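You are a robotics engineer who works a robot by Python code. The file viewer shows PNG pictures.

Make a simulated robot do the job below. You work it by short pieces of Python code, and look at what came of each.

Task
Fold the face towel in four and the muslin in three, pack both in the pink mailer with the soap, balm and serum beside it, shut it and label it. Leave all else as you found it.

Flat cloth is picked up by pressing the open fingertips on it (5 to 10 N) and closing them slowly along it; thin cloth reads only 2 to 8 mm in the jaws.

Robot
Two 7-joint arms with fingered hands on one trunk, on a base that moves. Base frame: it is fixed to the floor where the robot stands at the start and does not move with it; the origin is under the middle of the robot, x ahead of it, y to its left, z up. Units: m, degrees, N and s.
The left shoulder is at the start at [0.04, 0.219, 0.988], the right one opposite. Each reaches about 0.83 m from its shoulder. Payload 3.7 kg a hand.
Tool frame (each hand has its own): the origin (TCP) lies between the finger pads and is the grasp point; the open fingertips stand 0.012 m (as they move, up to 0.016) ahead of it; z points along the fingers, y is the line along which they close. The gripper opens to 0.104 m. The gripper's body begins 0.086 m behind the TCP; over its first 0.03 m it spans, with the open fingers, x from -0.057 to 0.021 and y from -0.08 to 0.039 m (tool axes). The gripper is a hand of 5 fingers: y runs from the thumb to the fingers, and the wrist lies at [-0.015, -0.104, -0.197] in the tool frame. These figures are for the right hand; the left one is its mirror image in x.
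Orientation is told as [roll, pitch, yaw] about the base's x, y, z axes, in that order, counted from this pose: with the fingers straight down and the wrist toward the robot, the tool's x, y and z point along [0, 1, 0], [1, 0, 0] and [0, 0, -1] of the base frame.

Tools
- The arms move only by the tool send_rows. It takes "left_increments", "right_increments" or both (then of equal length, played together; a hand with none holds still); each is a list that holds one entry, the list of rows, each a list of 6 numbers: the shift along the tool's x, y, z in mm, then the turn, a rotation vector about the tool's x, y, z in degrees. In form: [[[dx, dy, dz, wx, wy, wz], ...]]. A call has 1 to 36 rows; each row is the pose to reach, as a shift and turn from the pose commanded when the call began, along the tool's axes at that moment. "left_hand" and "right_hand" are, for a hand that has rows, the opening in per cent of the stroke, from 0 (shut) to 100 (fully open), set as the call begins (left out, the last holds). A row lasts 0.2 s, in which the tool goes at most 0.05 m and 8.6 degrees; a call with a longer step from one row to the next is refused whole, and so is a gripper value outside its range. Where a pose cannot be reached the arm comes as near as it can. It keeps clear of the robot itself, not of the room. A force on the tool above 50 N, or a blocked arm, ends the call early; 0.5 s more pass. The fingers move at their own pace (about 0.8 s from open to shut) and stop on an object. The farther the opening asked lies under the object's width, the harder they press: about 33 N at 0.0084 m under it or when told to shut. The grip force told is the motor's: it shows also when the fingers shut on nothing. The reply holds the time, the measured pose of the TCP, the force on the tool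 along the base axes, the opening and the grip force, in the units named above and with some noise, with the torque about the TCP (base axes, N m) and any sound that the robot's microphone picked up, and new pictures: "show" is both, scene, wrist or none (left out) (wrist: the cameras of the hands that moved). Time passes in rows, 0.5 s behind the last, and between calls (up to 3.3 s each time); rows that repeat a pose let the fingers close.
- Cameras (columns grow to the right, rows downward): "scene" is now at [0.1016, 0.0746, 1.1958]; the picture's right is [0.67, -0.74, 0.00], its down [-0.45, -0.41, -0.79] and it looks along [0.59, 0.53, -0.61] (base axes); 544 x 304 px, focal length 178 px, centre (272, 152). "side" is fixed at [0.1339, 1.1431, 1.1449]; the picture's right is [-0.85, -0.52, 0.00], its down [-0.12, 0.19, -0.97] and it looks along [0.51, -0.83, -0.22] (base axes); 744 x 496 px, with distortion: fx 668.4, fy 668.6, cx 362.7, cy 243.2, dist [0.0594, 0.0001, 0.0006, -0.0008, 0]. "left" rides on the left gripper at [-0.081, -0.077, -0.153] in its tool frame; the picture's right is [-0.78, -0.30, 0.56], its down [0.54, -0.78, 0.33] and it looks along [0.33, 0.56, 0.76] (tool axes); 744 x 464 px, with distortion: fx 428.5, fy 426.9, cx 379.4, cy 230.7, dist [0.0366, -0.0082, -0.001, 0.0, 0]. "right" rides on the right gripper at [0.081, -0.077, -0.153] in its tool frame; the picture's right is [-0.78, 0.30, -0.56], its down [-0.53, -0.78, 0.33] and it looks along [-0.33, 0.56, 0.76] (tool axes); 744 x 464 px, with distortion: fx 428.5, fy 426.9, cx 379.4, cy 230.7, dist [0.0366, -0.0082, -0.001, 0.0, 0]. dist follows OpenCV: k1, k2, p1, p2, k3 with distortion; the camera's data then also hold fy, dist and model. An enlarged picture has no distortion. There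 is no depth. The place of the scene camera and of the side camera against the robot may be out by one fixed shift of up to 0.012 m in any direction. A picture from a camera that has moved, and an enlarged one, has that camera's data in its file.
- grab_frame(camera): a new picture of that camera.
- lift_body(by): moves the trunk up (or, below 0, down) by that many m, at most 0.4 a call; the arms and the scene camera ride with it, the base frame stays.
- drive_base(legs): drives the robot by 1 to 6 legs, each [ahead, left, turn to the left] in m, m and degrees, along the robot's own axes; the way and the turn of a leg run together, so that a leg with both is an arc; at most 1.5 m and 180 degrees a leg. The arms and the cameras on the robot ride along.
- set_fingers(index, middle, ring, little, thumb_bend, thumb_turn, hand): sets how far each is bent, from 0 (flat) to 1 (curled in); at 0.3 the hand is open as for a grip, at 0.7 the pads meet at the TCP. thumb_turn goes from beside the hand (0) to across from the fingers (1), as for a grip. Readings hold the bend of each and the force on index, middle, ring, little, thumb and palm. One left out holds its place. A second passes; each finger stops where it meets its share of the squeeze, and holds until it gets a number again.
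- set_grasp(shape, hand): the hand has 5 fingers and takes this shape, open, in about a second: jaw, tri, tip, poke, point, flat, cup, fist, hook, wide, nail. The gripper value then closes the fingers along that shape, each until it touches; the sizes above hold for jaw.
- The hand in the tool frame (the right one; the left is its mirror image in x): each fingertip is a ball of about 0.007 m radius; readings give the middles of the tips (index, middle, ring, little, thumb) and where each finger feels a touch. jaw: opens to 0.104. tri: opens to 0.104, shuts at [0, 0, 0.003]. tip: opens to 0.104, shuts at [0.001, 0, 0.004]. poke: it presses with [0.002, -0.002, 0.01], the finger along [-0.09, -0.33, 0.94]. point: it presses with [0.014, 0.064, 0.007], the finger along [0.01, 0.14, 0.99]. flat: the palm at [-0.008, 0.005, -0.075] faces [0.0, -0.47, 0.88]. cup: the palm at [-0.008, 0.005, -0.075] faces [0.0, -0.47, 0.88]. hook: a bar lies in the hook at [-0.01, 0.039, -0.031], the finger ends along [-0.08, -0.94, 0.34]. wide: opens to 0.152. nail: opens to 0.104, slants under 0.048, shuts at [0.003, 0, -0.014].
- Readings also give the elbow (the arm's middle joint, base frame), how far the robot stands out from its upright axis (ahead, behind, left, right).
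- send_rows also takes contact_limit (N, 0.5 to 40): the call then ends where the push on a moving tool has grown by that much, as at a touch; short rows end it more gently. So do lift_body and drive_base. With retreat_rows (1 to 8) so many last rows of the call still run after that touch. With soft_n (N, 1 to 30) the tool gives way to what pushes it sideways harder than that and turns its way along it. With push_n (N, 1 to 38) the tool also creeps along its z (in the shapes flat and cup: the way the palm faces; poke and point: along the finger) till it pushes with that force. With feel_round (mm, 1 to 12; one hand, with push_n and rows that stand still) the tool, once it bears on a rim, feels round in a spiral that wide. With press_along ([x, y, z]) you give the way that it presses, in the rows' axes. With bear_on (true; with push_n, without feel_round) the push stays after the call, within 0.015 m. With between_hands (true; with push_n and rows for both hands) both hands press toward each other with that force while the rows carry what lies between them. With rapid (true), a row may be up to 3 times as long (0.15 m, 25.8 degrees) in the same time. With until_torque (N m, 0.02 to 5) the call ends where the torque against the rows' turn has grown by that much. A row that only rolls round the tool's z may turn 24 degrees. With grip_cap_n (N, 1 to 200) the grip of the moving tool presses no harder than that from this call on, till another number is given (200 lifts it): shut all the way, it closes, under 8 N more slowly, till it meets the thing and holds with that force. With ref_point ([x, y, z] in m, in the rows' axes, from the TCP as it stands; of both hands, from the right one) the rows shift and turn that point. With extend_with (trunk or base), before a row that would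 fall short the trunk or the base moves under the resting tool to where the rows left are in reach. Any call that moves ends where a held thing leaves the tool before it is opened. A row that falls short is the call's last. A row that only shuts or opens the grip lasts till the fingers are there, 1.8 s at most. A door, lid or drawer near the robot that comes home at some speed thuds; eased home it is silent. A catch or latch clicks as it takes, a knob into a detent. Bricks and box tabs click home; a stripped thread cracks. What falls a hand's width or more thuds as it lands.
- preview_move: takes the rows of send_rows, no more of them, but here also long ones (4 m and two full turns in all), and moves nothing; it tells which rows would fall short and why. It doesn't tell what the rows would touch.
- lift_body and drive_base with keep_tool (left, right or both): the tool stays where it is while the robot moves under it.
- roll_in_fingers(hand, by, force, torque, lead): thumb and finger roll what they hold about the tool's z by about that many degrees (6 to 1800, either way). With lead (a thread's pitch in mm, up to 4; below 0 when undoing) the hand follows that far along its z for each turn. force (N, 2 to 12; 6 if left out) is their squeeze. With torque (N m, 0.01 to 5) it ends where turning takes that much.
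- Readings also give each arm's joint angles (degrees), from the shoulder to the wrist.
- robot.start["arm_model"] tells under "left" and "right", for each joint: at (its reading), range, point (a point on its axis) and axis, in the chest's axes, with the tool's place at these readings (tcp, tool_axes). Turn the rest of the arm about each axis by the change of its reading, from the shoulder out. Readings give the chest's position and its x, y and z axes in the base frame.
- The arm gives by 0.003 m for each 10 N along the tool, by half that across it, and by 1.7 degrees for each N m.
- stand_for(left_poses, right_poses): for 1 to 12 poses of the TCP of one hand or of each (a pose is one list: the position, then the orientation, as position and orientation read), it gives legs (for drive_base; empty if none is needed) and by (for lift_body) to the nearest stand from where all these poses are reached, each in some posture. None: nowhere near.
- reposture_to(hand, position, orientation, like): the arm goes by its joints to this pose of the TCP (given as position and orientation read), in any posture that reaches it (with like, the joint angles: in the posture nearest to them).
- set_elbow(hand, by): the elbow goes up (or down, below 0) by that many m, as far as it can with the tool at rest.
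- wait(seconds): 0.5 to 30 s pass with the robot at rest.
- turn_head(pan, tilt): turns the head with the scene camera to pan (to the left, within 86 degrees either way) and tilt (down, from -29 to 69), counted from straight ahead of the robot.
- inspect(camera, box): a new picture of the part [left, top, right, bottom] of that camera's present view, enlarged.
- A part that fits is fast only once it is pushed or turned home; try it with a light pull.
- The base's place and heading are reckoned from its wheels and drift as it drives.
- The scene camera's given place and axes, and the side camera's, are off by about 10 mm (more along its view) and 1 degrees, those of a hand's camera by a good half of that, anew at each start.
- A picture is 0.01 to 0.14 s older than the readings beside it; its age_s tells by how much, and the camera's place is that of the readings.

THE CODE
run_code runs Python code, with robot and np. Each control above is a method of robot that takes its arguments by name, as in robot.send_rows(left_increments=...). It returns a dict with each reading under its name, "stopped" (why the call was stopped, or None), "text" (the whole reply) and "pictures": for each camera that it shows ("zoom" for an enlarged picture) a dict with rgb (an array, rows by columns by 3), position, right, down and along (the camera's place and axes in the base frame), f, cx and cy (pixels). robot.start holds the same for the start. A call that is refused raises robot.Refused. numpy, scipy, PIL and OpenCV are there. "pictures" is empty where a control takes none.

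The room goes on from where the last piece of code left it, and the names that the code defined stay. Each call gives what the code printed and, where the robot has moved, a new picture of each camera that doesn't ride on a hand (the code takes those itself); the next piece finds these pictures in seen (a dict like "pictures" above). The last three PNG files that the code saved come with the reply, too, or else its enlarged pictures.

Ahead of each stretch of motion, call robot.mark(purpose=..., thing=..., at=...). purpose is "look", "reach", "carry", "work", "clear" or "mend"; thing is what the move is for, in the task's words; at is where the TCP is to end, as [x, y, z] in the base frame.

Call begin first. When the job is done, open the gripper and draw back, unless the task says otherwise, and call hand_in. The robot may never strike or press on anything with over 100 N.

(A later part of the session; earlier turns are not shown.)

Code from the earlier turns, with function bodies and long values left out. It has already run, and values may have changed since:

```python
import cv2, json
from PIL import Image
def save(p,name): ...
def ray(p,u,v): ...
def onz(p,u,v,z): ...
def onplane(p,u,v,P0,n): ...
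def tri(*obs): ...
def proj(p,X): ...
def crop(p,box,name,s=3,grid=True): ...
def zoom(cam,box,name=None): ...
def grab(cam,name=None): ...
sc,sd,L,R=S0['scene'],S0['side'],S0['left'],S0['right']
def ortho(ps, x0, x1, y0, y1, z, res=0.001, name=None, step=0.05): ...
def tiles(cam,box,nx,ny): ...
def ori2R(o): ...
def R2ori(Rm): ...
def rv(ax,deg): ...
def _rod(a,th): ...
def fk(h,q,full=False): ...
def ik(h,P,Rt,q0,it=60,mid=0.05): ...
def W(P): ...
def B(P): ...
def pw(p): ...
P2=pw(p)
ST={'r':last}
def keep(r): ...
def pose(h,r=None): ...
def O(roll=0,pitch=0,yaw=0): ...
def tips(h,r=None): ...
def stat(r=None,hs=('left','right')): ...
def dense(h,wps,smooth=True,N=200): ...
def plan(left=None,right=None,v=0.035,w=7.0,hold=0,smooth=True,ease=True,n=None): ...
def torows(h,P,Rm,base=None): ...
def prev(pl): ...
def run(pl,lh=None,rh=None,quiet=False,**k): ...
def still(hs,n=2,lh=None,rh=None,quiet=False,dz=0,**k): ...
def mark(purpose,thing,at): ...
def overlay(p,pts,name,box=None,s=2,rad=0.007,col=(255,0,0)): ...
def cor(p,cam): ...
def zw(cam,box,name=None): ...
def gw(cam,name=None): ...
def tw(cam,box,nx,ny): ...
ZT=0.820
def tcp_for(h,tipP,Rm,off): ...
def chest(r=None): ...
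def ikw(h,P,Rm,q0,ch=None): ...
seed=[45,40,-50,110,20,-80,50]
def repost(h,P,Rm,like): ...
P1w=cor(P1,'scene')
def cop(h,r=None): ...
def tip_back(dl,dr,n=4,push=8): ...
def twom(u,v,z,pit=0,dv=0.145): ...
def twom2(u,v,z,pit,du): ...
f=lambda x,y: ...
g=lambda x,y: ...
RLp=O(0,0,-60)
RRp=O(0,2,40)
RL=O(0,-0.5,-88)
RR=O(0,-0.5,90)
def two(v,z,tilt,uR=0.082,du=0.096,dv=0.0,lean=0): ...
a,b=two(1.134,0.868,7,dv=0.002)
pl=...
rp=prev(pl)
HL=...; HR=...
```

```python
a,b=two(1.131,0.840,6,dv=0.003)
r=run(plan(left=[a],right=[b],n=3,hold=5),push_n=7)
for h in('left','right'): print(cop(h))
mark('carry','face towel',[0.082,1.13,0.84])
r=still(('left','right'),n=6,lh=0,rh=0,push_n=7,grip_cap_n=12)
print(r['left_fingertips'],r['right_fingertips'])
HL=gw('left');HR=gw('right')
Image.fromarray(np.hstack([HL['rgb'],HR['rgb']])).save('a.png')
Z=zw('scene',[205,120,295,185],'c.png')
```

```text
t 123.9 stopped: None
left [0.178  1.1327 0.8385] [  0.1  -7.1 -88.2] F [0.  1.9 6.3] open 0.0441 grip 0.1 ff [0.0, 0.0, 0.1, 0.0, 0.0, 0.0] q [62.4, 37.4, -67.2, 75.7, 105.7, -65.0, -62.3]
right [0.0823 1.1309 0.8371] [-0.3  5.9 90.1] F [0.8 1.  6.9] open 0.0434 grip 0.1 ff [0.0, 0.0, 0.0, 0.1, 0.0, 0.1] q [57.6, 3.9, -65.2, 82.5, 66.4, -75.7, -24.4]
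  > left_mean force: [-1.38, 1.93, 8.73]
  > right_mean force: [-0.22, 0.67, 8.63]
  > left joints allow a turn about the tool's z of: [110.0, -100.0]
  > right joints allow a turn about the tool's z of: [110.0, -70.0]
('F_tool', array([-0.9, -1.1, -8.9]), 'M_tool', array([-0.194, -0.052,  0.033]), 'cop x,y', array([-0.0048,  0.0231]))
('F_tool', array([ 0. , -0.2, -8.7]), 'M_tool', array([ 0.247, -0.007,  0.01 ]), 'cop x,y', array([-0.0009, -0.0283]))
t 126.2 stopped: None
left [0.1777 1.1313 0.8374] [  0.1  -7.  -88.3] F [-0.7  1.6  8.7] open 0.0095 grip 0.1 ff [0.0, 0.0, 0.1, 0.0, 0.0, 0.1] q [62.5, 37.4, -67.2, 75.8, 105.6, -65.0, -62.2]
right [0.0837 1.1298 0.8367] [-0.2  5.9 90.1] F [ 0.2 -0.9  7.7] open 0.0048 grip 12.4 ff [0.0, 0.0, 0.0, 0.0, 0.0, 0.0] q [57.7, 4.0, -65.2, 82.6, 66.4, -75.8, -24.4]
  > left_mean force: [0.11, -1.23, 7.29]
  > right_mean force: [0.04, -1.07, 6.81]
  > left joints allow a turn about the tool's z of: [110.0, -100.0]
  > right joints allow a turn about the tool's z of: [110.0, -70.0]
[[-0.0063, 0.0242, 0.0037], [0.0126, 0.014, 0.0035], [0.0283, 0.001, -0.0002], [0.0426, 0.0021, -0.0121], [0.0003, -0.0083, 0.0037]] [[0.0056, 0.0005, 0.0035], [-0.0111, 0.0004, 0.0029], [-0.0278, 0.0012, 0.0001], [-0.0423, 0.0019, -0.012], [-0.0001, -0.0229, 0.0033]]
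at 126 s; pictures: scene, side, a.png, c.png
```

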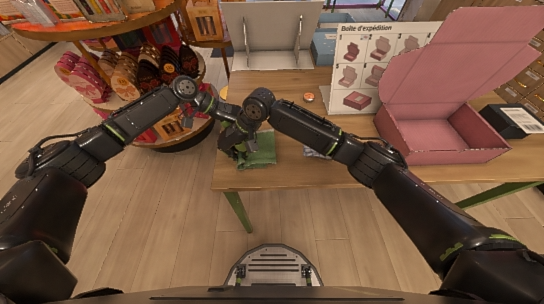

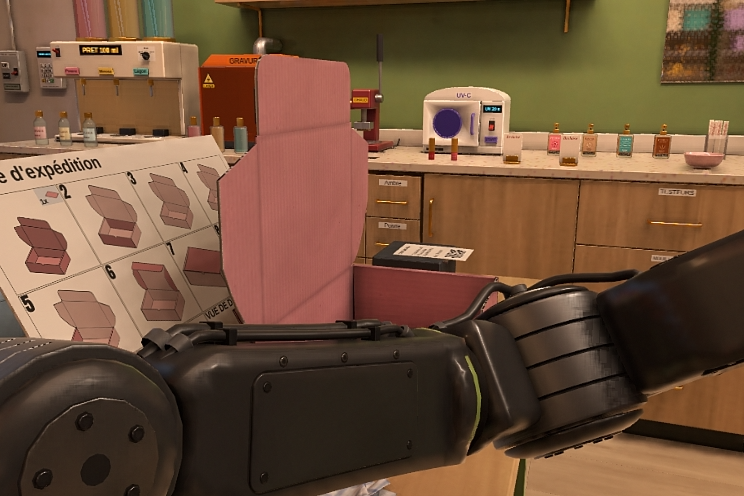

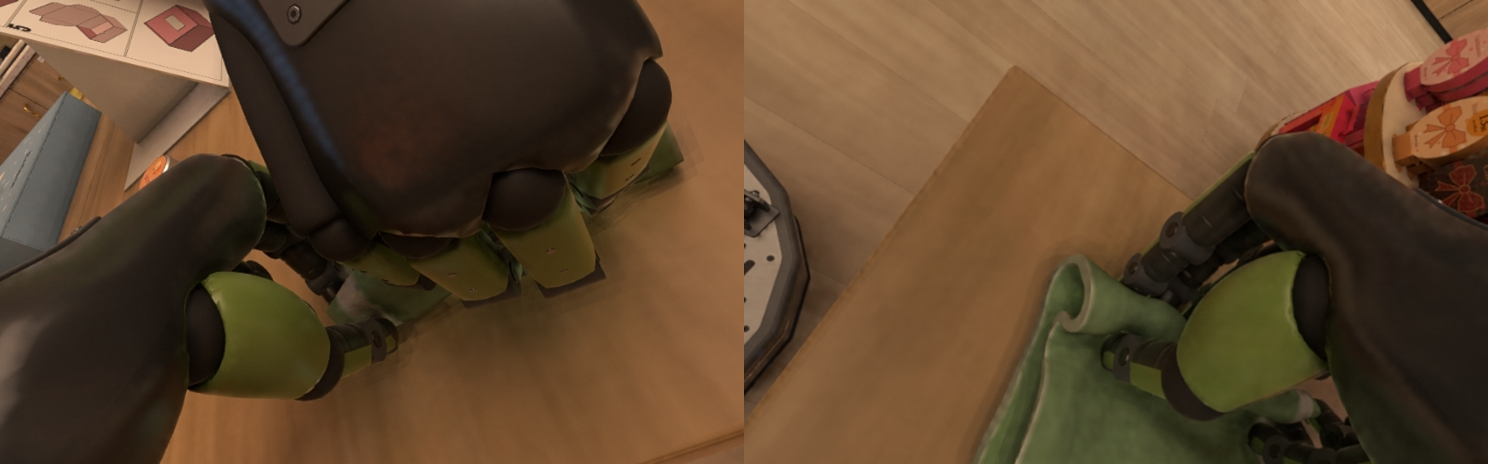

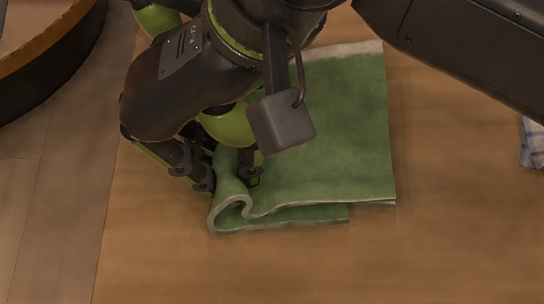

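```python
r=still(('left','right'),n=4,lh=0,rh=0,push_n=3,grip_cap_n=22)
print(r['left_fingertips'],r['right_fingertips'])
a,b=two(1.118,0.885,3,uR=0.083,du=0.095,dv=0.003)
r=run(plan(left=[a],right=[b],v=0.015))
print(r['left_fingertips'],r['right_fingertips'])
HL=gw('left');HR=gw('right')
Image.fromarray(np.hstack([HL['rgb'],HR['rgb']])).save('a.png')
Z=zw('scene',[205,115,295,185],'c.png')
```

```text
t 127.4 stopped: None
left [0.1782 1.132  0.8384] [  0.2  -6.9 -88.4] F [-0.6 -0.7  4.6] open 0.0083 grip 22.5 ff [0.1, 0.0, 0.0, 0.0, 0.1, 0.0] q [62.6, 37.6, -67.2, 76.2, 105.5, -65.2, -61.8]
right [0.0825 1.1298 0.8408] [ 0.   5.7 90.1] F [-0.4 -2.2  5.5] open 0.0 grip 21.4 ff [0.0, 0.0, 0.0, 0.1, 0.0, 0.1] q [57.8, 4.0, -65.0, 82.8, 66.6, -76.0, -24.3]
  > left_mean force: [-0.85, -1.09, 5.4]
  > right_mean force: [0.7, -1.28, 6.0]
  > left joints allow a turn about the tool's z of: [110.0, -100.0]
  > right joints allow a turn about the tool's z of: [110.0, -70.0]
[[-0.0058, 0.021, 0.0029], [0.0112, 0.0153, 0.0047], [0.0283, 0.0136, -0.0006], [0.0429, 0.0155, -0.0123], [-0.0013, -0.0012, 0.0017]] [[0.0063, 0.0014, 0.0031], [-0.0136, -0.0004, 0.0042], [-0.0283, -0.0002, -0.0003], [-0.0423, 0.0019, -0.012], [-0.0004, -0.0196, 0.0025]]
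t 129.1 stopped: None
left [0.1783 1.1201 0.8839] [ -0.4  -3.4 -88. ] F [-0.9  0.5  0.3] open 0.008 grip 21.6 ff [0.0, 0.0, 0.0, 0.0, 0.0, 0.0] q [68.4, 36.6, -67.7, 79.5, 102.8, -69.3, -52.9]
right [0.0821 1.1182 0.8818] [ 0.   2.5 90. ] F [ 1.2 -0.1 -0.4] open 0.0 grip 21.3 ff [0.0, 0.0, 0.0, 0.1, 0.0, 0.1] q [59.4, 7.1, -61.1, 88.7, 69.8, -78.4, -22.3]
  > left joints allow a turn about the tool's z of: [120.0, -100.0]
  > right joints allow a turn about the tool's z of: [100.0, -80.0]
[[-0.0063, 0.0198, 0.0033], [0.0112, 0.0153, 0.0047], [0.0283, 0.0136, -0.0006], [0.0429, 0.0155, -0.0123], [-0.0022, -0.0013, 0.0017]] [[0.0057, 0.0011, 0.0041], [-0.0136, -0.0004, 0.0042], [-0.0283, -0.0002, -0.0003], [-0.0423, 0.0019, -0.012], [-0.0004, -0.0196, 0.0025]]
at 129 s; pictures: scene, side, a.png, c.png
```

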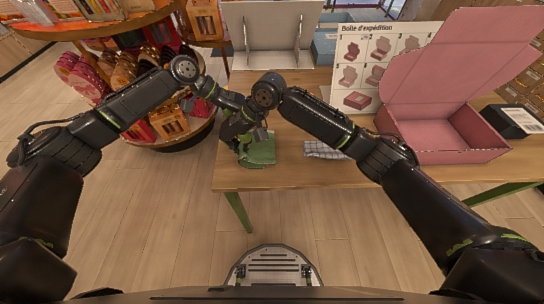

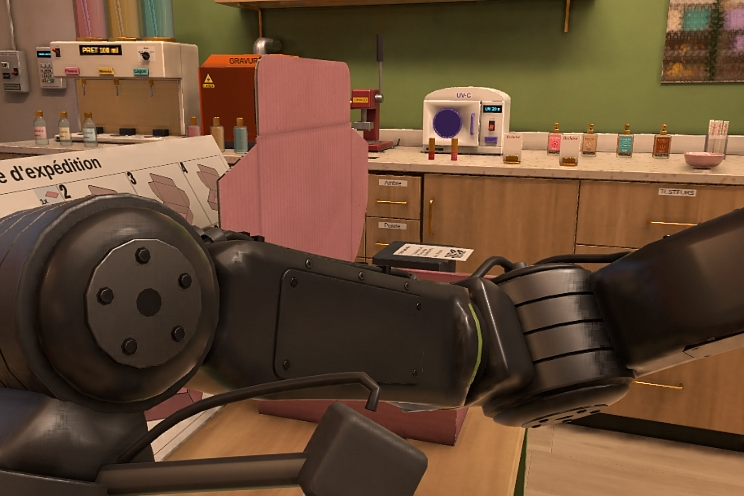

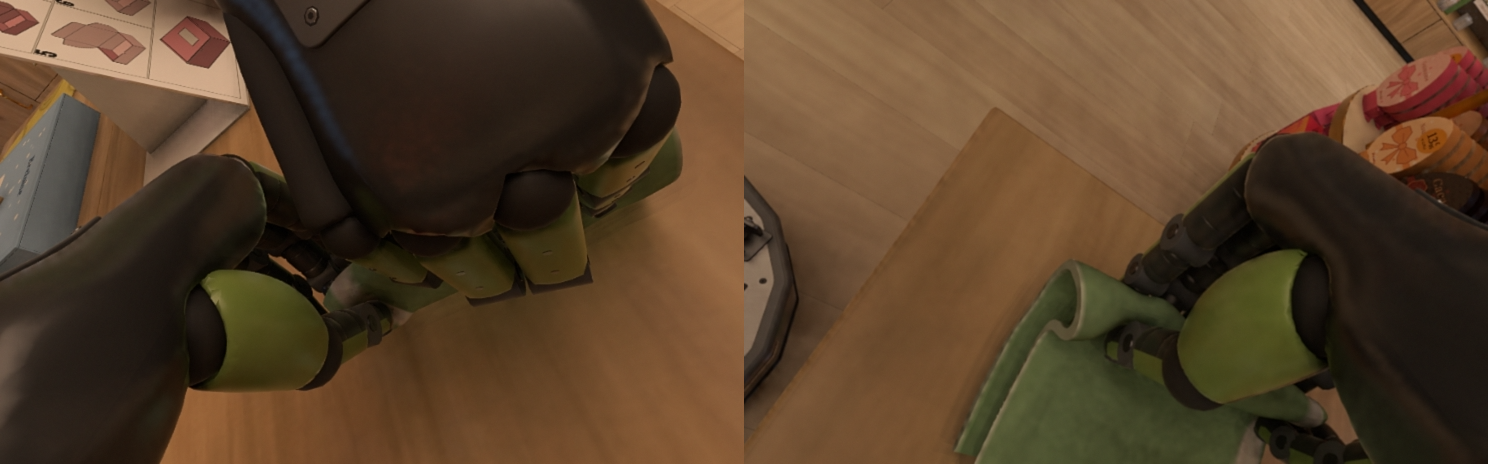

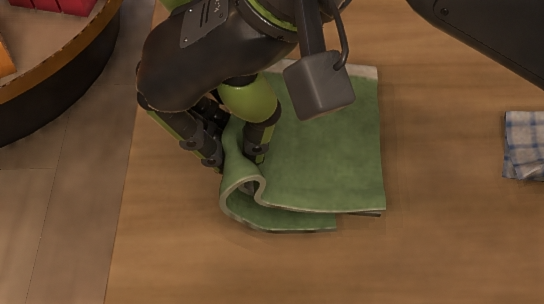

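```python
mark('carry','face towel',[0.085,1.0,1.07])
a1,b1=two(1.075,0.97,0,uR=0.083,du=0.095,dv=0.003)
a,b=two(1.0,1.065,0,uR=0.085,du=0.095,dv=0.003)
pl=plan(left=[a1,a],right=[b1,b],v=0.025,hold=1)
rp=prev(pl)
if 'every row is in reach' in rp['text']:
    r=run(pl)
    HL=gw('left');HR=gw('right')
    Image.fromarray(np.hstack([HL['rgb'],HR['rgb']])).save('a.png')
    Z=zw('scene',[220,60,340,170],'c.png')
    print(r['stands out'])
```

```text
13 rows: every row is in reach
left fingertips at the last pose, as now bent (base frame): [[0.406, 0.993, 1.061], [0.422, 1.002, 1.059], [0.438, 1.008, 1.064], [0.453, 1.01, 1.076], [0.405, 1.015, 1.062]]
right fingertips at the last pose, as now bent (base frame): [[0.31, 0.991, 1.061], [0.329, 0.994, 1.061], [0.344, 0.997, 1.065], [0.358, 1.002, 1.077], [0.321, 0.972, 1.061]]
t 132.5 stopped: None
left [0.1779 1.0043 1.0638] [  0.2  -0.3 -87.8] F [-0.5 -0.6 -0.8] open 0.008 grip 22.1 ff [0.1, 0.0, 0.0, 0.1, 0.0, 0.1] q [90.2, 18.9, -67.4, 72.5, 103.3, -80.1, -32.7]
right [0.084  1.     1.0649] [ 0.2 -0.6 90.1] F [0.7 0.5 0.1] open 0.0 grip 21.7 ff [0.0, 0.1, 0.0, 0.0, 0.0, 0.0] q [73.0, 20.0, -43.4, 97.8, 90.9, -95.9, -18.8]
  > left joints allow a turn about the tool's z of: [50.0, -100.0]
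  > right joints allow a turn about the tool's z of: [190.0, -80.0]
[0.587, 0.352, 0.382, 0.389]
at 133 s; pictures: scene, side, a.png, c.png
```

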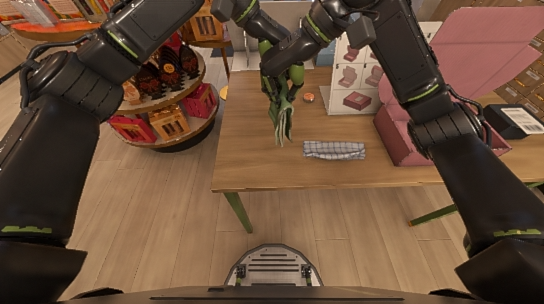

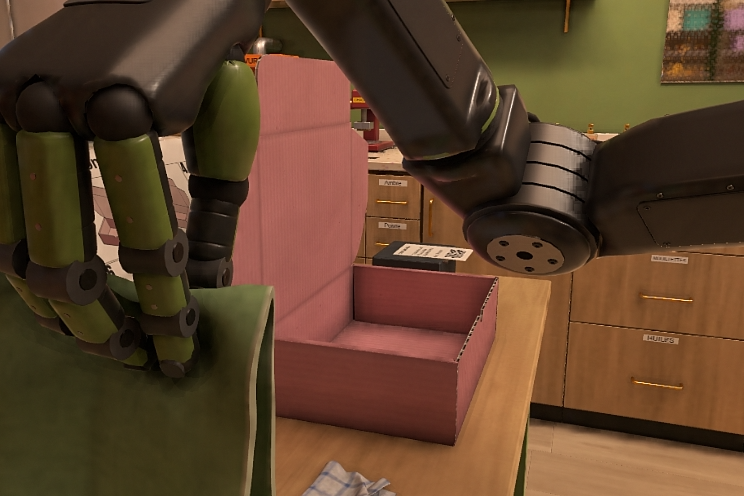

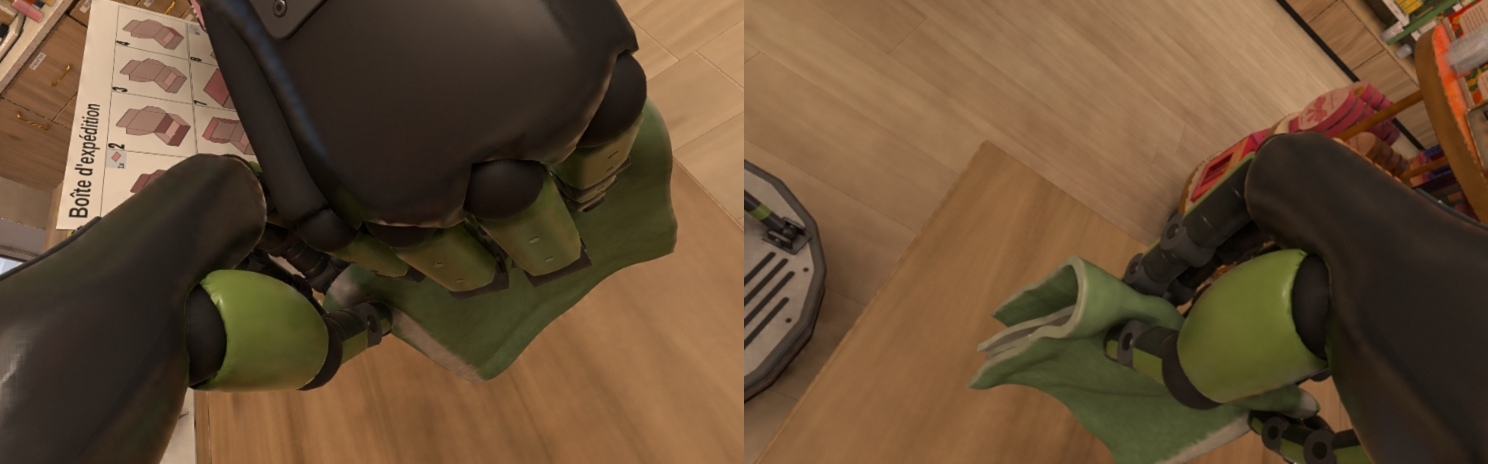

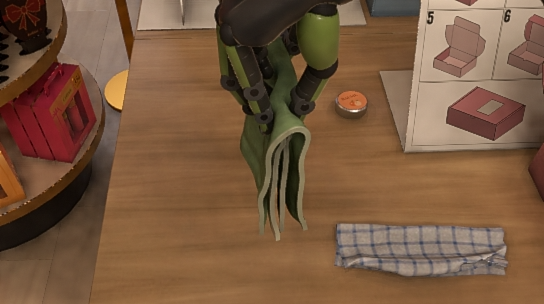

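```python
Zc=zw('scene',[265,120,305,155]);Zr=zw('right',[205,290,295,400])
Image.fromarray(np.hstack([cv2.resize(Zc['rgb'],(830,464)),Zr['rgb']])).save('a.png')
for n,s,q in(('L out',(262,233),(249,315)),('L in',(277,240),(233,348)),('R in',(283,228),(241,360)),('R out',(307,230),(225,386))): print(n,tri((Z,*s),(HR,*q)))
print('apex',tri((Z,292,129),(HR,333,300)))
print('far L',tri((Z,241,143),(HL,487,380)))
Z=zw('scene',[295,132,375,168],'b.png')
```

```text
Traceback (most recent call last):
  File "code55", line 3, in <module>
    Image.fromarray(np.hstack([cv2.resize(Zc['rgb'],(830,464)),Zr['rgb']])).save('a.png')
                    ~~~~~~~~~^^^^^^^^^^^^^^^^^^^^^^^^^^^^^^^^^^^^^^^^^^^^^
ValueError: all the input array dimensions except for the concatenation axis must match exactly, but along dimension 0, the array at index 0 has size 464 and the array at index 1 has size 462
at 137 s; pictures: 292_zoom.png, 293_zoom.png
```

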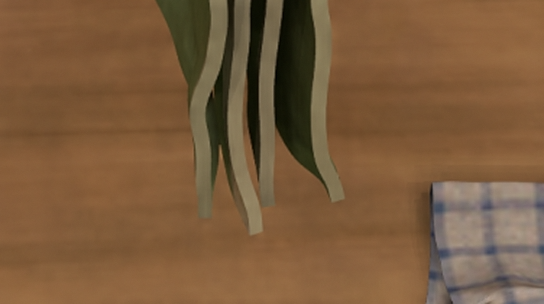

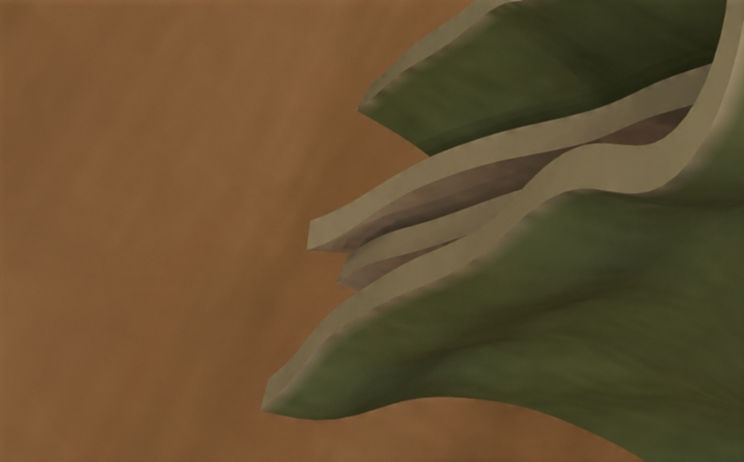

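```python
def hs(*ims,name='a.png'):
    ims=[i['rgb'] if isinstance(i,dict) else i for i in ims];H=max(i.shape[0] for i in ims)
    Image.fromarray(np.hstack([np.pad(i,((0,H-i.shape[0]),(0,0),(0,0))) for i in ims])).save(name)
for n,s,q in(('L out',(205,218),(364,100)),('L in',(256,235),(309,235)),('R in',(267,206),(342,272)),('R out',(338,201),(265,394))): print(n,tri((Zc,*s),(Zr,*q)))
print('apex',tri((Z,292,129),(HR,333,300)))
Zm=zw('scene',[295,132,375,168],'b.png')
```

```text
L out (array([0.0524, 1.0027, 0.9494]), array([0.0013, 0.0013]))
L in (array([0.0578, 0.986 , 0.933 ]), array([0.0012, 0.0012]))
R in (array([0.0636, 0.9822, 0.94  ]), array([0.0007, 0.0007]))
R out (array([0.0598, 0.9613, 0.9474]), array([0.0012, 0.0012]))
apex (array([0.0548, 0.9834, 1.0767]), array([0.0001, 0.0001]))
at 140 s; pictures: b.png
```

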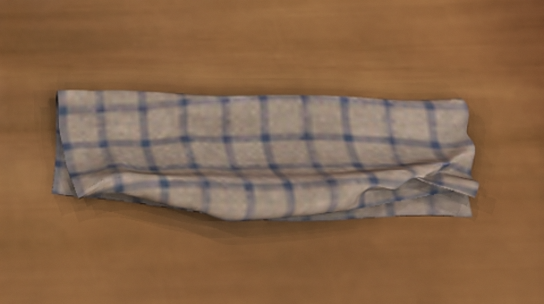

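```python
def chat(u,v,z=1.147): return np.array([u,v,z]),np.eye(3)
for name,bv,path in(('right',0.56,[(0.56,1.05,-20),(0.56,0.965,-45),(0.52,0.92,-42),(0.45,0.855,-20)]),('right',0.50,[(0.56,1.05,-20),(0.56,0.965,-45),(0.52,0.92,-42),(0.45,0.855,-20)]),('left',0.52,[(0.36,1.05,20),(0.36,0.965,45),(0.40,0.92,42),(0.47,0.855,20)])):
    print(name,bv)
    ql=ST['r']['left_joint angles'];qr=ST['r']['right_joint angles']
    for v,z,t in path:
        a,b=two(v,z,t,uR=0.105,du=0.095,lean=5)
        ql,e,an,pts=ikw('left',*a,ql,chat(-0.32,bv));s1=('L',np.round(ql),round(e,3),round(an,1))
        qr,e,an,pts=ikw('right',*b,qr,chat(-0.32,bv));print(s1,'R',np.round(qr),round(e,3),round(an,1),pts[3])
for bv in(0.56,0.62):
    print('muslin',bv,ikw('right',[0.12,0.73,0.835],RR,seed,chat(-0.32,bv))[:3],ikw('left',[0.13,0.88,0.835],RL,seed,chat(-0.32,bv))[:3])
    print('balm',ikw('left',[0.40,0.848,0.835],O(0,-15,-10),seed,chat(-0.32,bv))[:3])
```

```text
right 0.56
('L', array([ 99.,  12., -80.,  70.,  98., -86., -30.]), np.float64(0.0), np.float64(0.0)) R [ 61.  28. -40. 107.  94. -75. -27.] 0.0 0.0 [-0.0243  0.1999  1.0212]
('L', array([ 97.,  -3., -96.,  59.,  90., -92., -27.]), np.float64(0.0), np.float64(0.0)) R [ 32.  27. -28. 103. 106. -63. -60.] 0.0 0.0 [-0.114   0.2035  0.913 ]
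('L', array([ 91.,  -8., -94.,  52.,  86., -88., -28.]), np.float64(0.0), np.float64(0.0)) R [ 27.  30. -24. 100. 107. -68. -67.] 0.0 0.0 [-0.1386  0.1898  0.9052]
('L', array([ 79.,  -6., -86.,  54.,  82., -70., -30.]), np.float64(0.0), np.float64(0.0)) R [ 30.  40. -32. 102.  96. -70. -62.] 0.0 0.0 [-0.1422  0.1422  0.9396]
right 0.5
('L', array([ 98.,  22., -79.,  76.,  99., -87., -32.]), np.float64(0.0), np.float64(0.0)) R [ 64.  20. -45. 104.  87. -72. -22.] 0.0 0.0 [-0.0031  0.1829  1.0262]
('L', array([ 98.,   8., -96.,  70.,  90., -91., -27.]), np.float64(0.0), np.float64(0.0)) R [ 36.  22. -36. 101. 100. -57. -57.] 0.0 0.0 [-0.0928  0.1739  0.9135]
('L', array([ 92.,   3., -96.,  65.,  87., -87., -26.]), np.float64(0.0), np.float64(0.0)) R [ 30.  25. -32. 100. 102. -61. -63.] 0.0 0.0 [-0.1184  0.1552  0.9037]
('L', array([ 80.,   6., -87.,  66.,  83., -69., -29.]), np.float64(0.0), np.float64(0.0)) R [ 35.  35. -40. 102.  91. -65. -55.] 0.0 0.0 [-0.1172  0.1062  0.9364]
left 0.52
('L', array([ 80.,   6., -63.,  69.,  98., -59., -36.]), np.float64(0.0), np.float64(0.0)) R [ 89.  43. -66. 105. 100. -95. -26.] 0.0 0.0 [-0.0361  0.0962  1.153 ]
('L', array([ 53.,   5., -46.,  69., 107., -52., -68.]), np.float64(0.0), np.float64(0.0)) R [ 98.  32. -95. 105.  90. -94. -17.] 0.0 0.0 [-0.0031  0.1495  1.1865]
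('L', array([ 48.,   9., -43.,  69., 105., -56., -71.]), np.float64(0.0), np.float64(0.0)) R [ 95.  26. -98. 103.  87. -86. -13.] 0.0 0.0 [0.0109 0.1751 1.1707]
('L', array([ 52.,  17., -52.,  74.,  92., -59., -58.]), np.float64(0.0), np.float64(0.0)) R [ 80.  29. -91. 103.  80. -68. -17.] 0.0 0.0 [0.0017 0.162  1.0979]
muslin 0.56 (array([ 63.7612,  -0.4469, -74.3351,  71.9876,  75.6433, -61.299 , -25.9931]), np.float64(2.0014830212433605e-16), np.float64(2.410123798645112e-14)) (array([ 48.817 ,  60.6913, -51.9548,  82.3753, 107.801 , -78.0545, -77.0592]), np.float64(2.884444029575346e-16), np.float64(4.5313758158911943e-14))
balm (array([ 58.9623,  31.9752, -52.1466,  52.0896,  55.4563, -36.6854,   2.8737]), np.float64(3.7238012298709097e-16), np.float64(8.190070900174896e-15))
muslin 0.62 (array([ 62.1354,   9.8166, -72.7629,  82.0336,  76.9801, -62.8898, -26.7314]), np.float64(1.8410966031475738e-16), np.float64(6.1822531791976875e-15)) (array([ 50.3375,  57.307 , -55.0312,  89.1368, 104.2495, -73.4991, -67.7321]), np.float64(1.8410966031475738e-16), np.float64(9.060565475677393e-15))
balm (array([ 58.2757,  27.5485, -52.6826,  56.2508,  44.1299, -39.4503,  14.6212]), np.float64(2.0770370905276122e-16), np.float64(1.5716204089921703e-14))
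at 140 s; pictures: none, as the robot has not moved
```

```python
mark('carry','face towel',[0.10,0.545,1.065])
r=keep(robot.drive_base(legs=[[0.018,-0.455,0.8]]))
stat(r);print(r['robot x, y, heading'],chest()[0])
P3=cor(r['pictures']['scene'],'scene')
T3=tw('scene',[150,60,450,210],4,3)
ortho([P3]+T3,-0.03,0.36,0.22,0.95,ZT,0.0007,'a.png')
ortho([P3]+T3,-0.03,0.36,0.22,0.95,0.905,0.0007,'b.png')
Z=zw('scene',[210,60,380,190],'c.png')
```

```text
t 143.2 stopped: None
left [0.1891 0.5448 1.0633] [  0.1  -0.3 -87.6] F [-0.3 -1.  -0.8] open 0.008 grip 22.1 ff [0.0, 0.1, 0.0, 0.0, 0.1, 0.0] q [90.2, 18.9, -67.4, 72.5, 103.4, -80.1, -32.7]
right [0.0966 0.5403 1.0653] [ 0.2 -0.8 90.3] F [ 0.6 -0.2  0.5] open 0.0 grip 21.9 ff [0.0, 0.1, 0.0, 0.0, 0.0, 0.0] q [73.0, 20.0, -43.4, 97.8, 90.9, -95.9, -18.8]
[-0.0001, 0.4711, 11.8] [-0.3307  0.5544  1.1474]
at 147 s; pictures: scene, side, a.png, b.png, c.png
```

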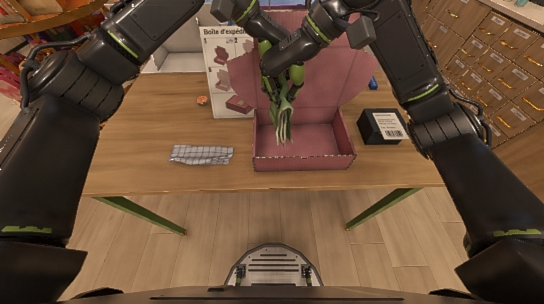

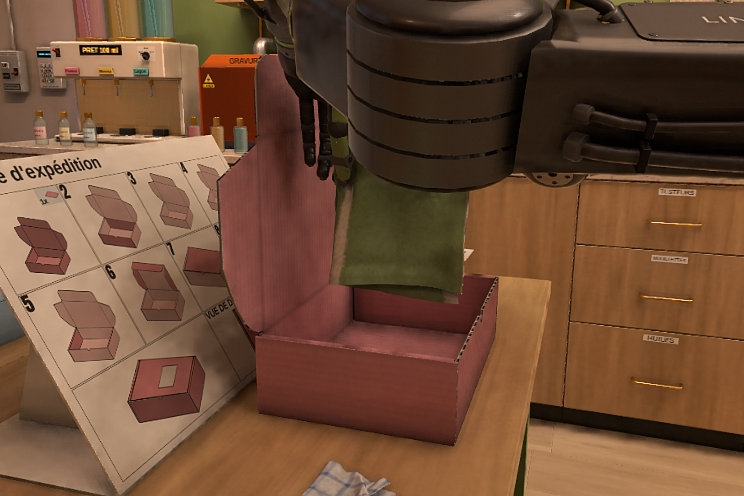

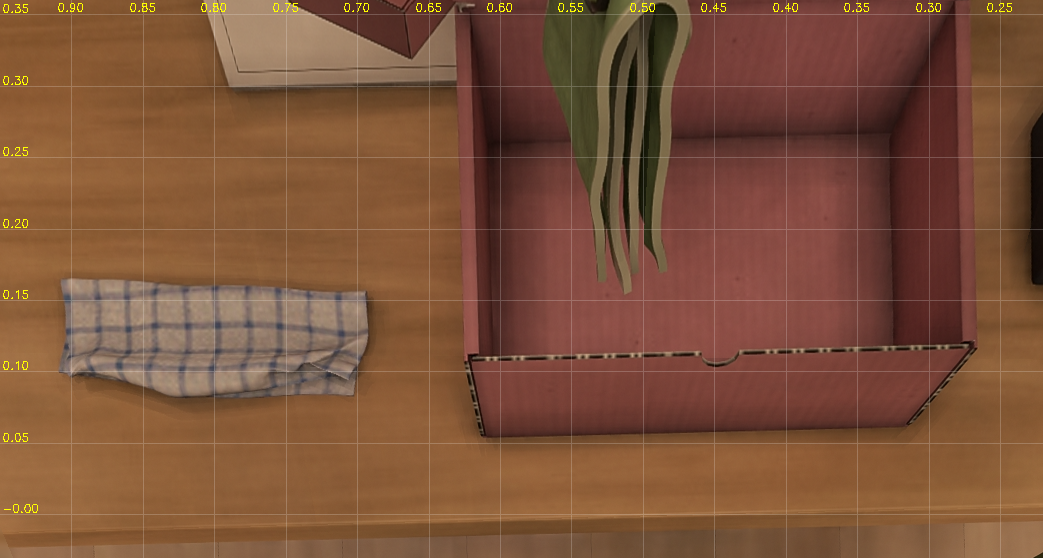

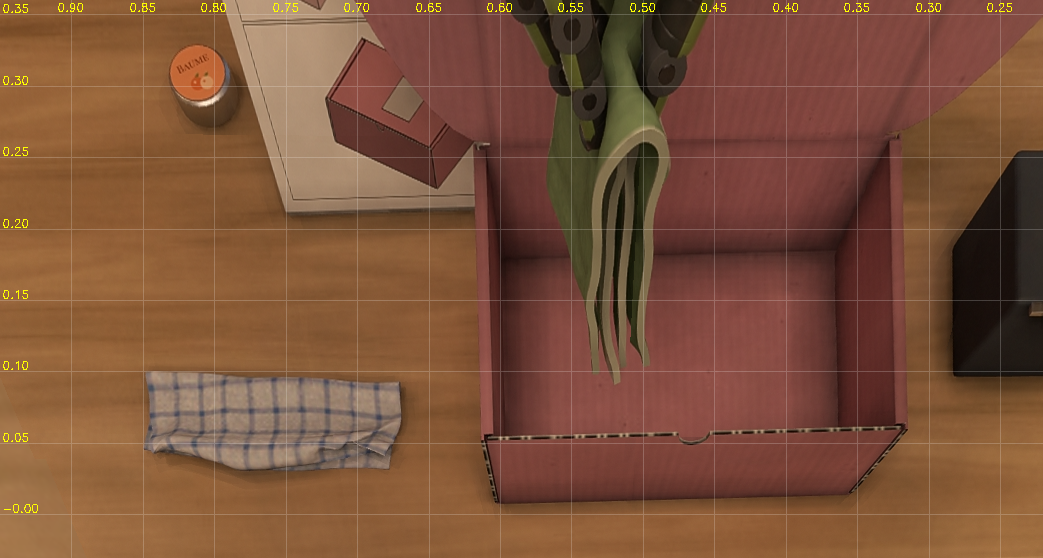

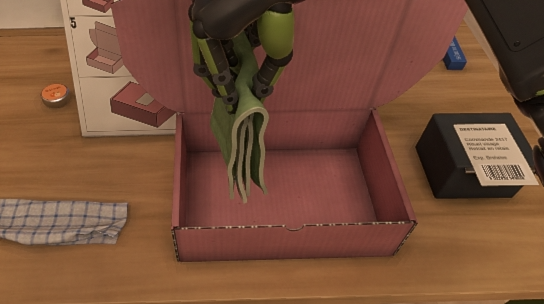

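```python
SD=pw(sd)
print('lid top-left',tri((P1w,20.5,52.5),(P2,425,46.5)), onplane(SD,257,136,[0,0.605,0],[0,1,0]))
print('lid top-right',tri((P1w,137,41),(SD,350,122)))
print('flap L tip',tri((P1w,2.5,69),(SD,217,178)))
print('flap R tip',tri((P1w,171,50),(SD,368,143)))
print('tuck top R',tri((P1w,108,6),(SD,345,62)))
print('hinge L',tri((P1w,85.5,112),(SD,262,332)),'hinge R',tri((P1w,173,100),(SD,352,264)))
print('front L top',tri((P1w,58,163),(SD,458,362)),'front R top',tri((P1w,170,144),(SD,498,277)))
print('side cam: towel corners',onplane(SD,461,294,[0,0.543,0],[0,1,0]),onplane(SD,331,284,[0,0.565,0],[0,1,0]))
print(ST['r']['stands out'])
zw('side',[260,130,500,330],'a.png');
```

```text
lid top-left (array([0.2615, 0.6049, 1.1004]), array([0.0027, 0.0027])) [0.2529 0.605  1.1016]
lid top-right (array([0.2617, 0.3271, 1.104 ]), array([0.0012, 0.0012]))
flap L tip (array([0.2563, 0.6751, 1.0702]), array([0.0009, 0.0009]))
flap R tip (array([0.262 , 0.2533, 1.0718]), array([0.0025, 0.0025]))
tuck top R (array([0.2612, 0.3452, 1.181 ]), array([0.0011, 0.0011]))
hinge L (array([0.2565, 0.6063, 0.9051]), array([0.0038, 0.0038])) hinge R (array([0.2627, 0.3213, 0.9053]), array([0.0023, 0.0023]))
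front L top (array([0.0522, 0.6089, 0.901 ]), array([0.0031, 0.0031])) front R top (array([0.0583, 0.3103, 0.902 ]), array([0.0021, 0.0021]))
side cam: towel corners [0.0615 0.543  0.9442] [0.1941 0.565  0.9478]
[0.587, 0.352, 0.381, 0.39]
at 148 s; pictures: a.png
```

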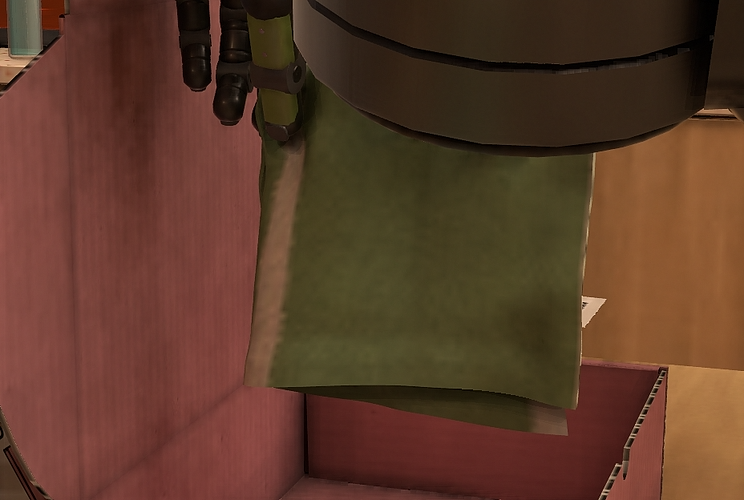

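```python
mark('carry','face towel',[0.108,0.497,0.857])
path=[(0.46,1.045,15,8,0.104),(0.405,1.0,32,10,0.107),(0.367,0.963,40,10,0.107),(0.385,0.944,40,10,0.107),(0.428,0.922,38,10,0.107),(0.47,0.888,28,10,0.108),(0.497,0.858,14,10,0.109)]
wl,wr=zip(*[two(v,z,t,uR=u,du=0.094,dv=0.003,lean=l) for v,z,t,l,u in path])
pl=plan(left=list(wl),right=list(wr),v=0.018,w=5)
rp=prev(pl)
if 'every row is in reach' in rp['text']:
    r=run(pl)
    print(r['stands out'])
    HL=gw('left');HR=gw('right');hs(HL,HR)
    Z=zw('scene',[230,90,380,185],'c.png')
```

```text
32 rows: every row is in reach
left fingertips at the last pose, as now bent (base frame): [[0.535, 0.507, 0.86], [0.55, 0.515, 0.859], [0.565, 0.523, 0.867], [0.577, 0.527, 0.881], [0.534, 0.528, 0.856]]
right fingertips at the last pose, as now bent (base frame): [[0.439, 0.503, 0.852], [0.455, 0.506, 0.855], [0.471, 0.51, 0.862], [0.482, 0.517, 0.876], [0.447, 0.486, 0.859]]
t 154.8 stopped: None
left [0.2036 0.5025 0.8595] [ 10.  -14.7 -90.4] F [-0.7 -0.4  0.8] open 0.0084 grip 21.2 ff [0.0, 0.0, 0.1, 0.1, 0.0, 0.0] q [61.5, 20.2, -66.7, 76.2, 92.5, -50.9, -53.3]
right [0.1095 0.4964 0.8551] [-10.2  13.2  87.7] F [-0.2  0.6 -0.4] open 0.0 grip 21.6 ff [0.1, 0.0, 0.1, 0.1, 0.0, 0.1] q [61.7, 31.7, -68.3, 105.6, 69.1, -76.0, -25.6]
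  > left joints allow a turn about the tool's z of: [80.0, -90.0]
  > right joints allow a turn about the tool's z of: [100.0, -90.0]
[0.589, 0.353, 0.388, 0.441]
at 155 s; pictures: scene, side, a.png, c.png
```

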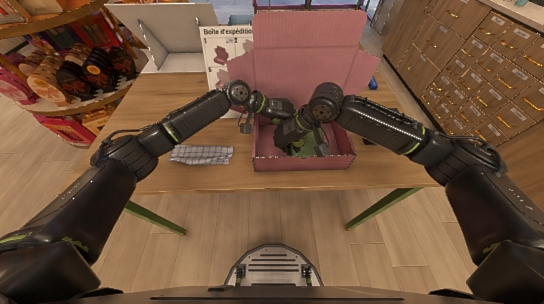

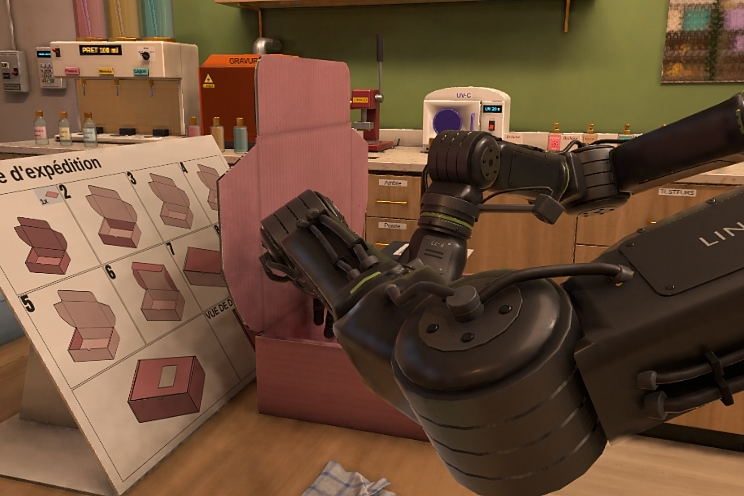

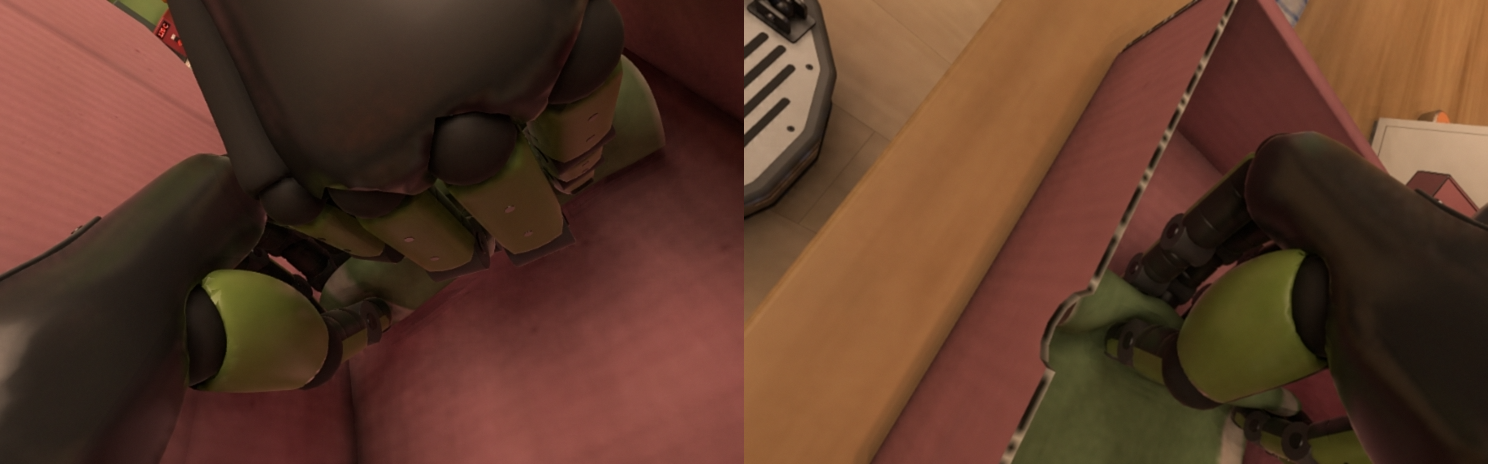

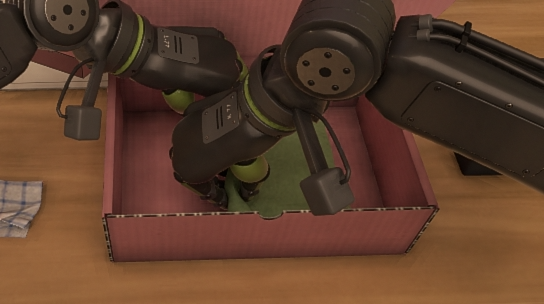

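```python
mark('clear','face towel',[0.108,0.50,0.95])
a,b=two(0.501,0.864,14,uR=0.109,du=0.094,dv=0.003,lean=10)
r=run(plan(left=[a],right=[b],n=3,hold=1),lh=36,rh=36,quiet=True)
a,b=two(0.505,0.95,5,uR=0.10,du=0.094,dv=0.008,lean=8)
ML=O(0,-0.3,-92);MR=O(0,-0.3,87)
mark('reach','muslin',[0.113,0.728,0.836])
pl=plan(left=[a,([0.15,0.72,0.965],O(0,0,-88)),([0.128,0.868,0.92],ML),([0.126,0.8725,0.86],ML)],
        right=[b,([0.10,0.575,0.97],O(0,0,88)),([0.112,0.715,0.93],MR),([0.113,0.7275,0.86],MR)],v=0.035)
rp=prev(pl)
if 'every row is in reach' in rp['text']:
    r=run(pl,lh=39,rh=39)
    print(tips('left'),tips('right'))
    HL=gw('left');HR=gw('right');hs(HL,HR)
    Z=zw('scene',[150,110,370,185],'c.png')
    o1=ortho([HL],0.04,0.22,0.66,0.94,ZT+.006,0.0004,'c1.png',0.02);o2=ortho([HR],0.04,0.22,0.66,0.94,ZT+.006,0.0004,'c2.png',0.02)
    hs(np.array(Image.open('c1.png')),np.array(Image.open('c2.png')),name='b.png');save(Z,'c.png');hs(HL,HR)
```

```text
23 rows: every row is in reach
left fingertips at the last pose, as now bent (base frame): [[0.382, 0.848, 0.857], [0.399, 0.851, 0.857], [0.416, 0.854, 0.861], [0.431, 0.854, 0.873], [0.379, 0.901, 0.858]]
right fingertips at the last pose, as now bent (base frame): [[0.39, 0.754, 0.856], [0.406, 0.756, 0.856], [0.423, 0.759, 0.86], [0.438, 0.763, 0.872], [0.404, 0.702, 0.857]]
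t 162.2 stopped: None
left [0.1272 0.8726 0.8627] [ -0.3  -0.4 -92.5] F [-0.  -0.2  0.8] open 0.0395 grip 0.1 ff [0.2, 0.0, 0.0, 0.1, 0.0, 0.0] q [58.6, 60.9, -60.2, 81.5, 111.7, -80.8, -78.5]
right [0.1131 0.7284 0.8598] [-0.2  0.  87.2] F [0.6 0.2 1. ] open 0.0407 grip 0.1 ff [0.0, 0.1, 0.0, 0.0, 0.0, 0.0] q [64.2, -1.0, -70.5, 74.5, 71.9, -65.3, -21.2]
  > left joints allow a turn about the tool's z of: [110.0, -220.0]
  > right joints allow a turn about the tool's z of: [100.0, -50.0]
[[0.1199 0.8454 0.8591]
 [0.1362 0.8446 0.86  ]
 [0.1536 0.8429 0.8629]
 [0.169  0.8403 0.8752]
 [0.1278 0.9009 0.86  ]] [[0.109  0.7561 0.8561]
 [0.1252 0.7561 0.856 ]
 [0.1427 0.7549 0.8601]
 [0.1574 0.7569 0.8719]
 [0.112  0.7004 0.8567]]
at 162 s; pictures: scene, side, b.png, c.png, a.png
```

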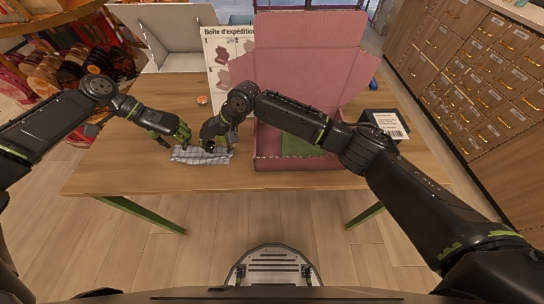

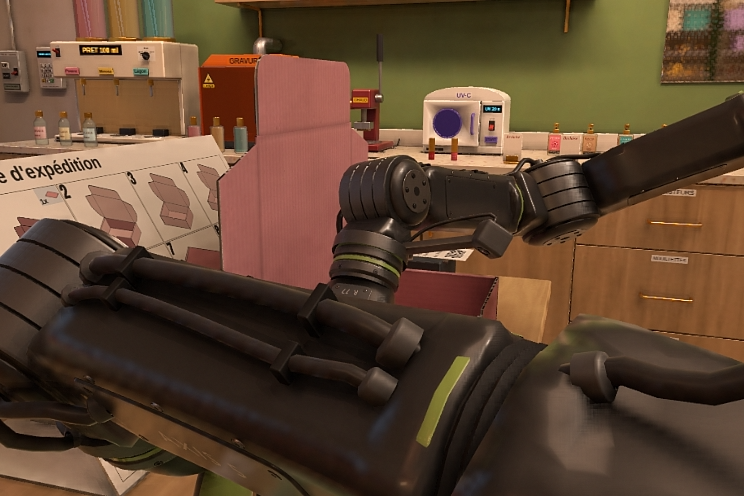

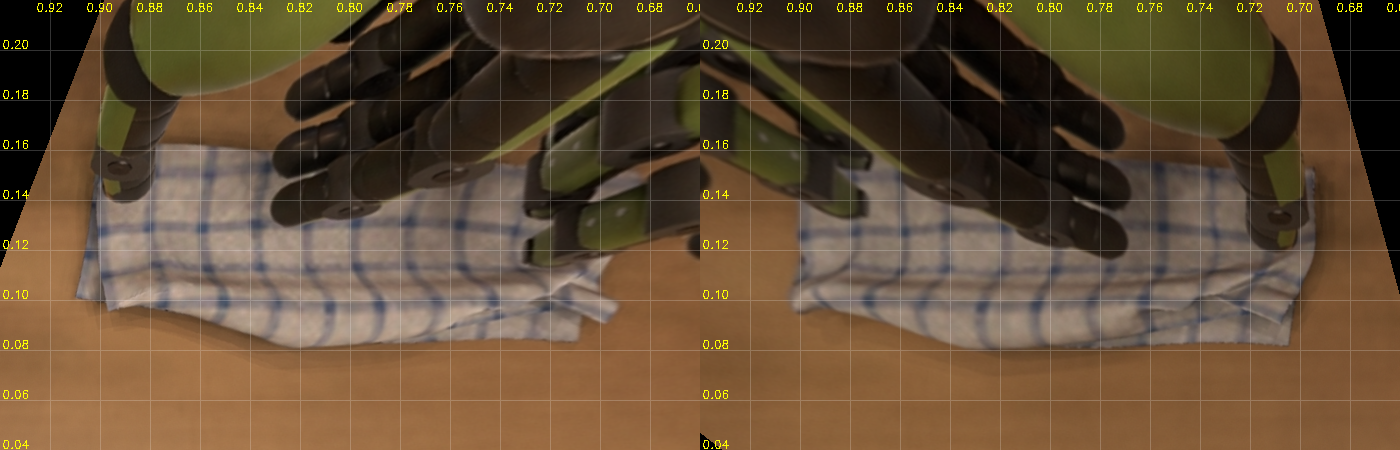

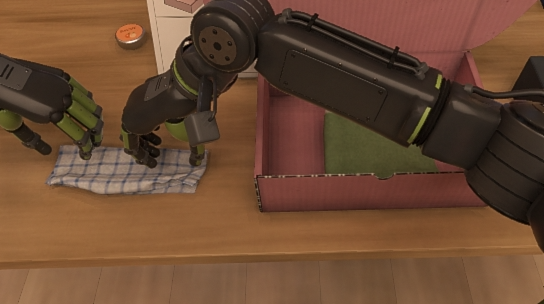

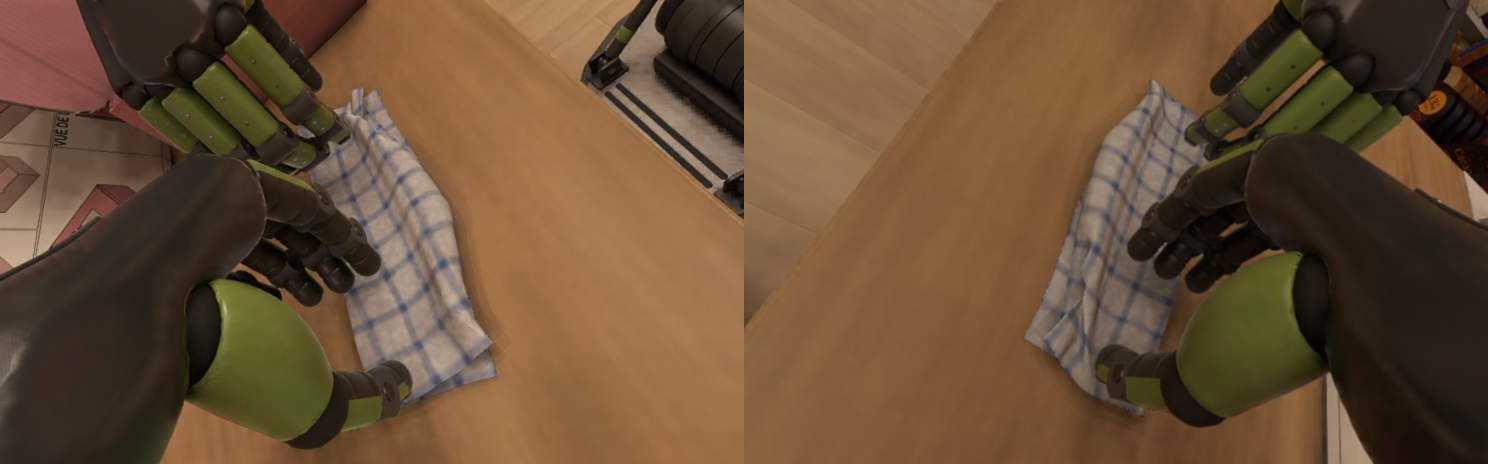

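```python
pl=plan(left=[([0.127,0.8735,0.838],ML)],right=[([0.115,0.7325,0.838],MR)],n=3,hold=5)
r=run(pl,lh=33,rh=33,push_n=7)
for h in('left','right'): print(cop(h),tips(h)[[0,1,4]])
HL=gw('left');HR=gw('right');hs(HL,HR)
```

```text
t 164.3 stopped: None
left [0.1273 0.8725 0.833 ] [  0.1  -0.5 -91.8] F [-0.9 -0.   6.3] open 0.0365 grip 0.0 ff [0.0, 0.0, 0.1, 0.0, 0.0, 0.0] q [55.3, 59.8, -60.3, 79.4, 110.8, -78.0, -81.1]
right [0.1138 0.7332 0.8329] [-0.1 -0.4 86.6] F [0.5 1.  6.4] open 0.0344 grip 0.0 ff [0.1, 0.0, 0.0, 0.0, 0.0, 0.1] q [61.7, -2.1, -71.4, 71.3, 70.6, -62.4, -23.4]
  > left_mean force: [-0.79, -0.11, 8.8]
  > right_mean force: [0.11, 0.33, 6.46]
  > left joints allow a turn about the tool's z of: [110.0, -220.0]
  > right joints allow a turn about the tool's z of: [100.0, -40.0]
('F_tool', array([-0.8,  0. , -8.8]), 'M_tool', array([-0.016, -0.023, -0.01 ]), 'cop x,y', array([-0.0017,  0.0018])) [[0.1198 0.8487 0.8305]
 [0.1373 0.8485 0.8294]
 [0.1279 0.8977 0.8292]]
('F_tool', array([-0.2,  0.4, -6.5]), 'M_tool', array([ 0.151,  0.003, -0.01 ]), 'cop x,y', array([ 0.0007, -0.024 ])) [[0.1102 0.7573 0.8294]
 [0.1266 0.7562 0.8288]
 [0.1124 0.7091 0.8297]]
at 164 s; pictures: scene, side, a.png
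```

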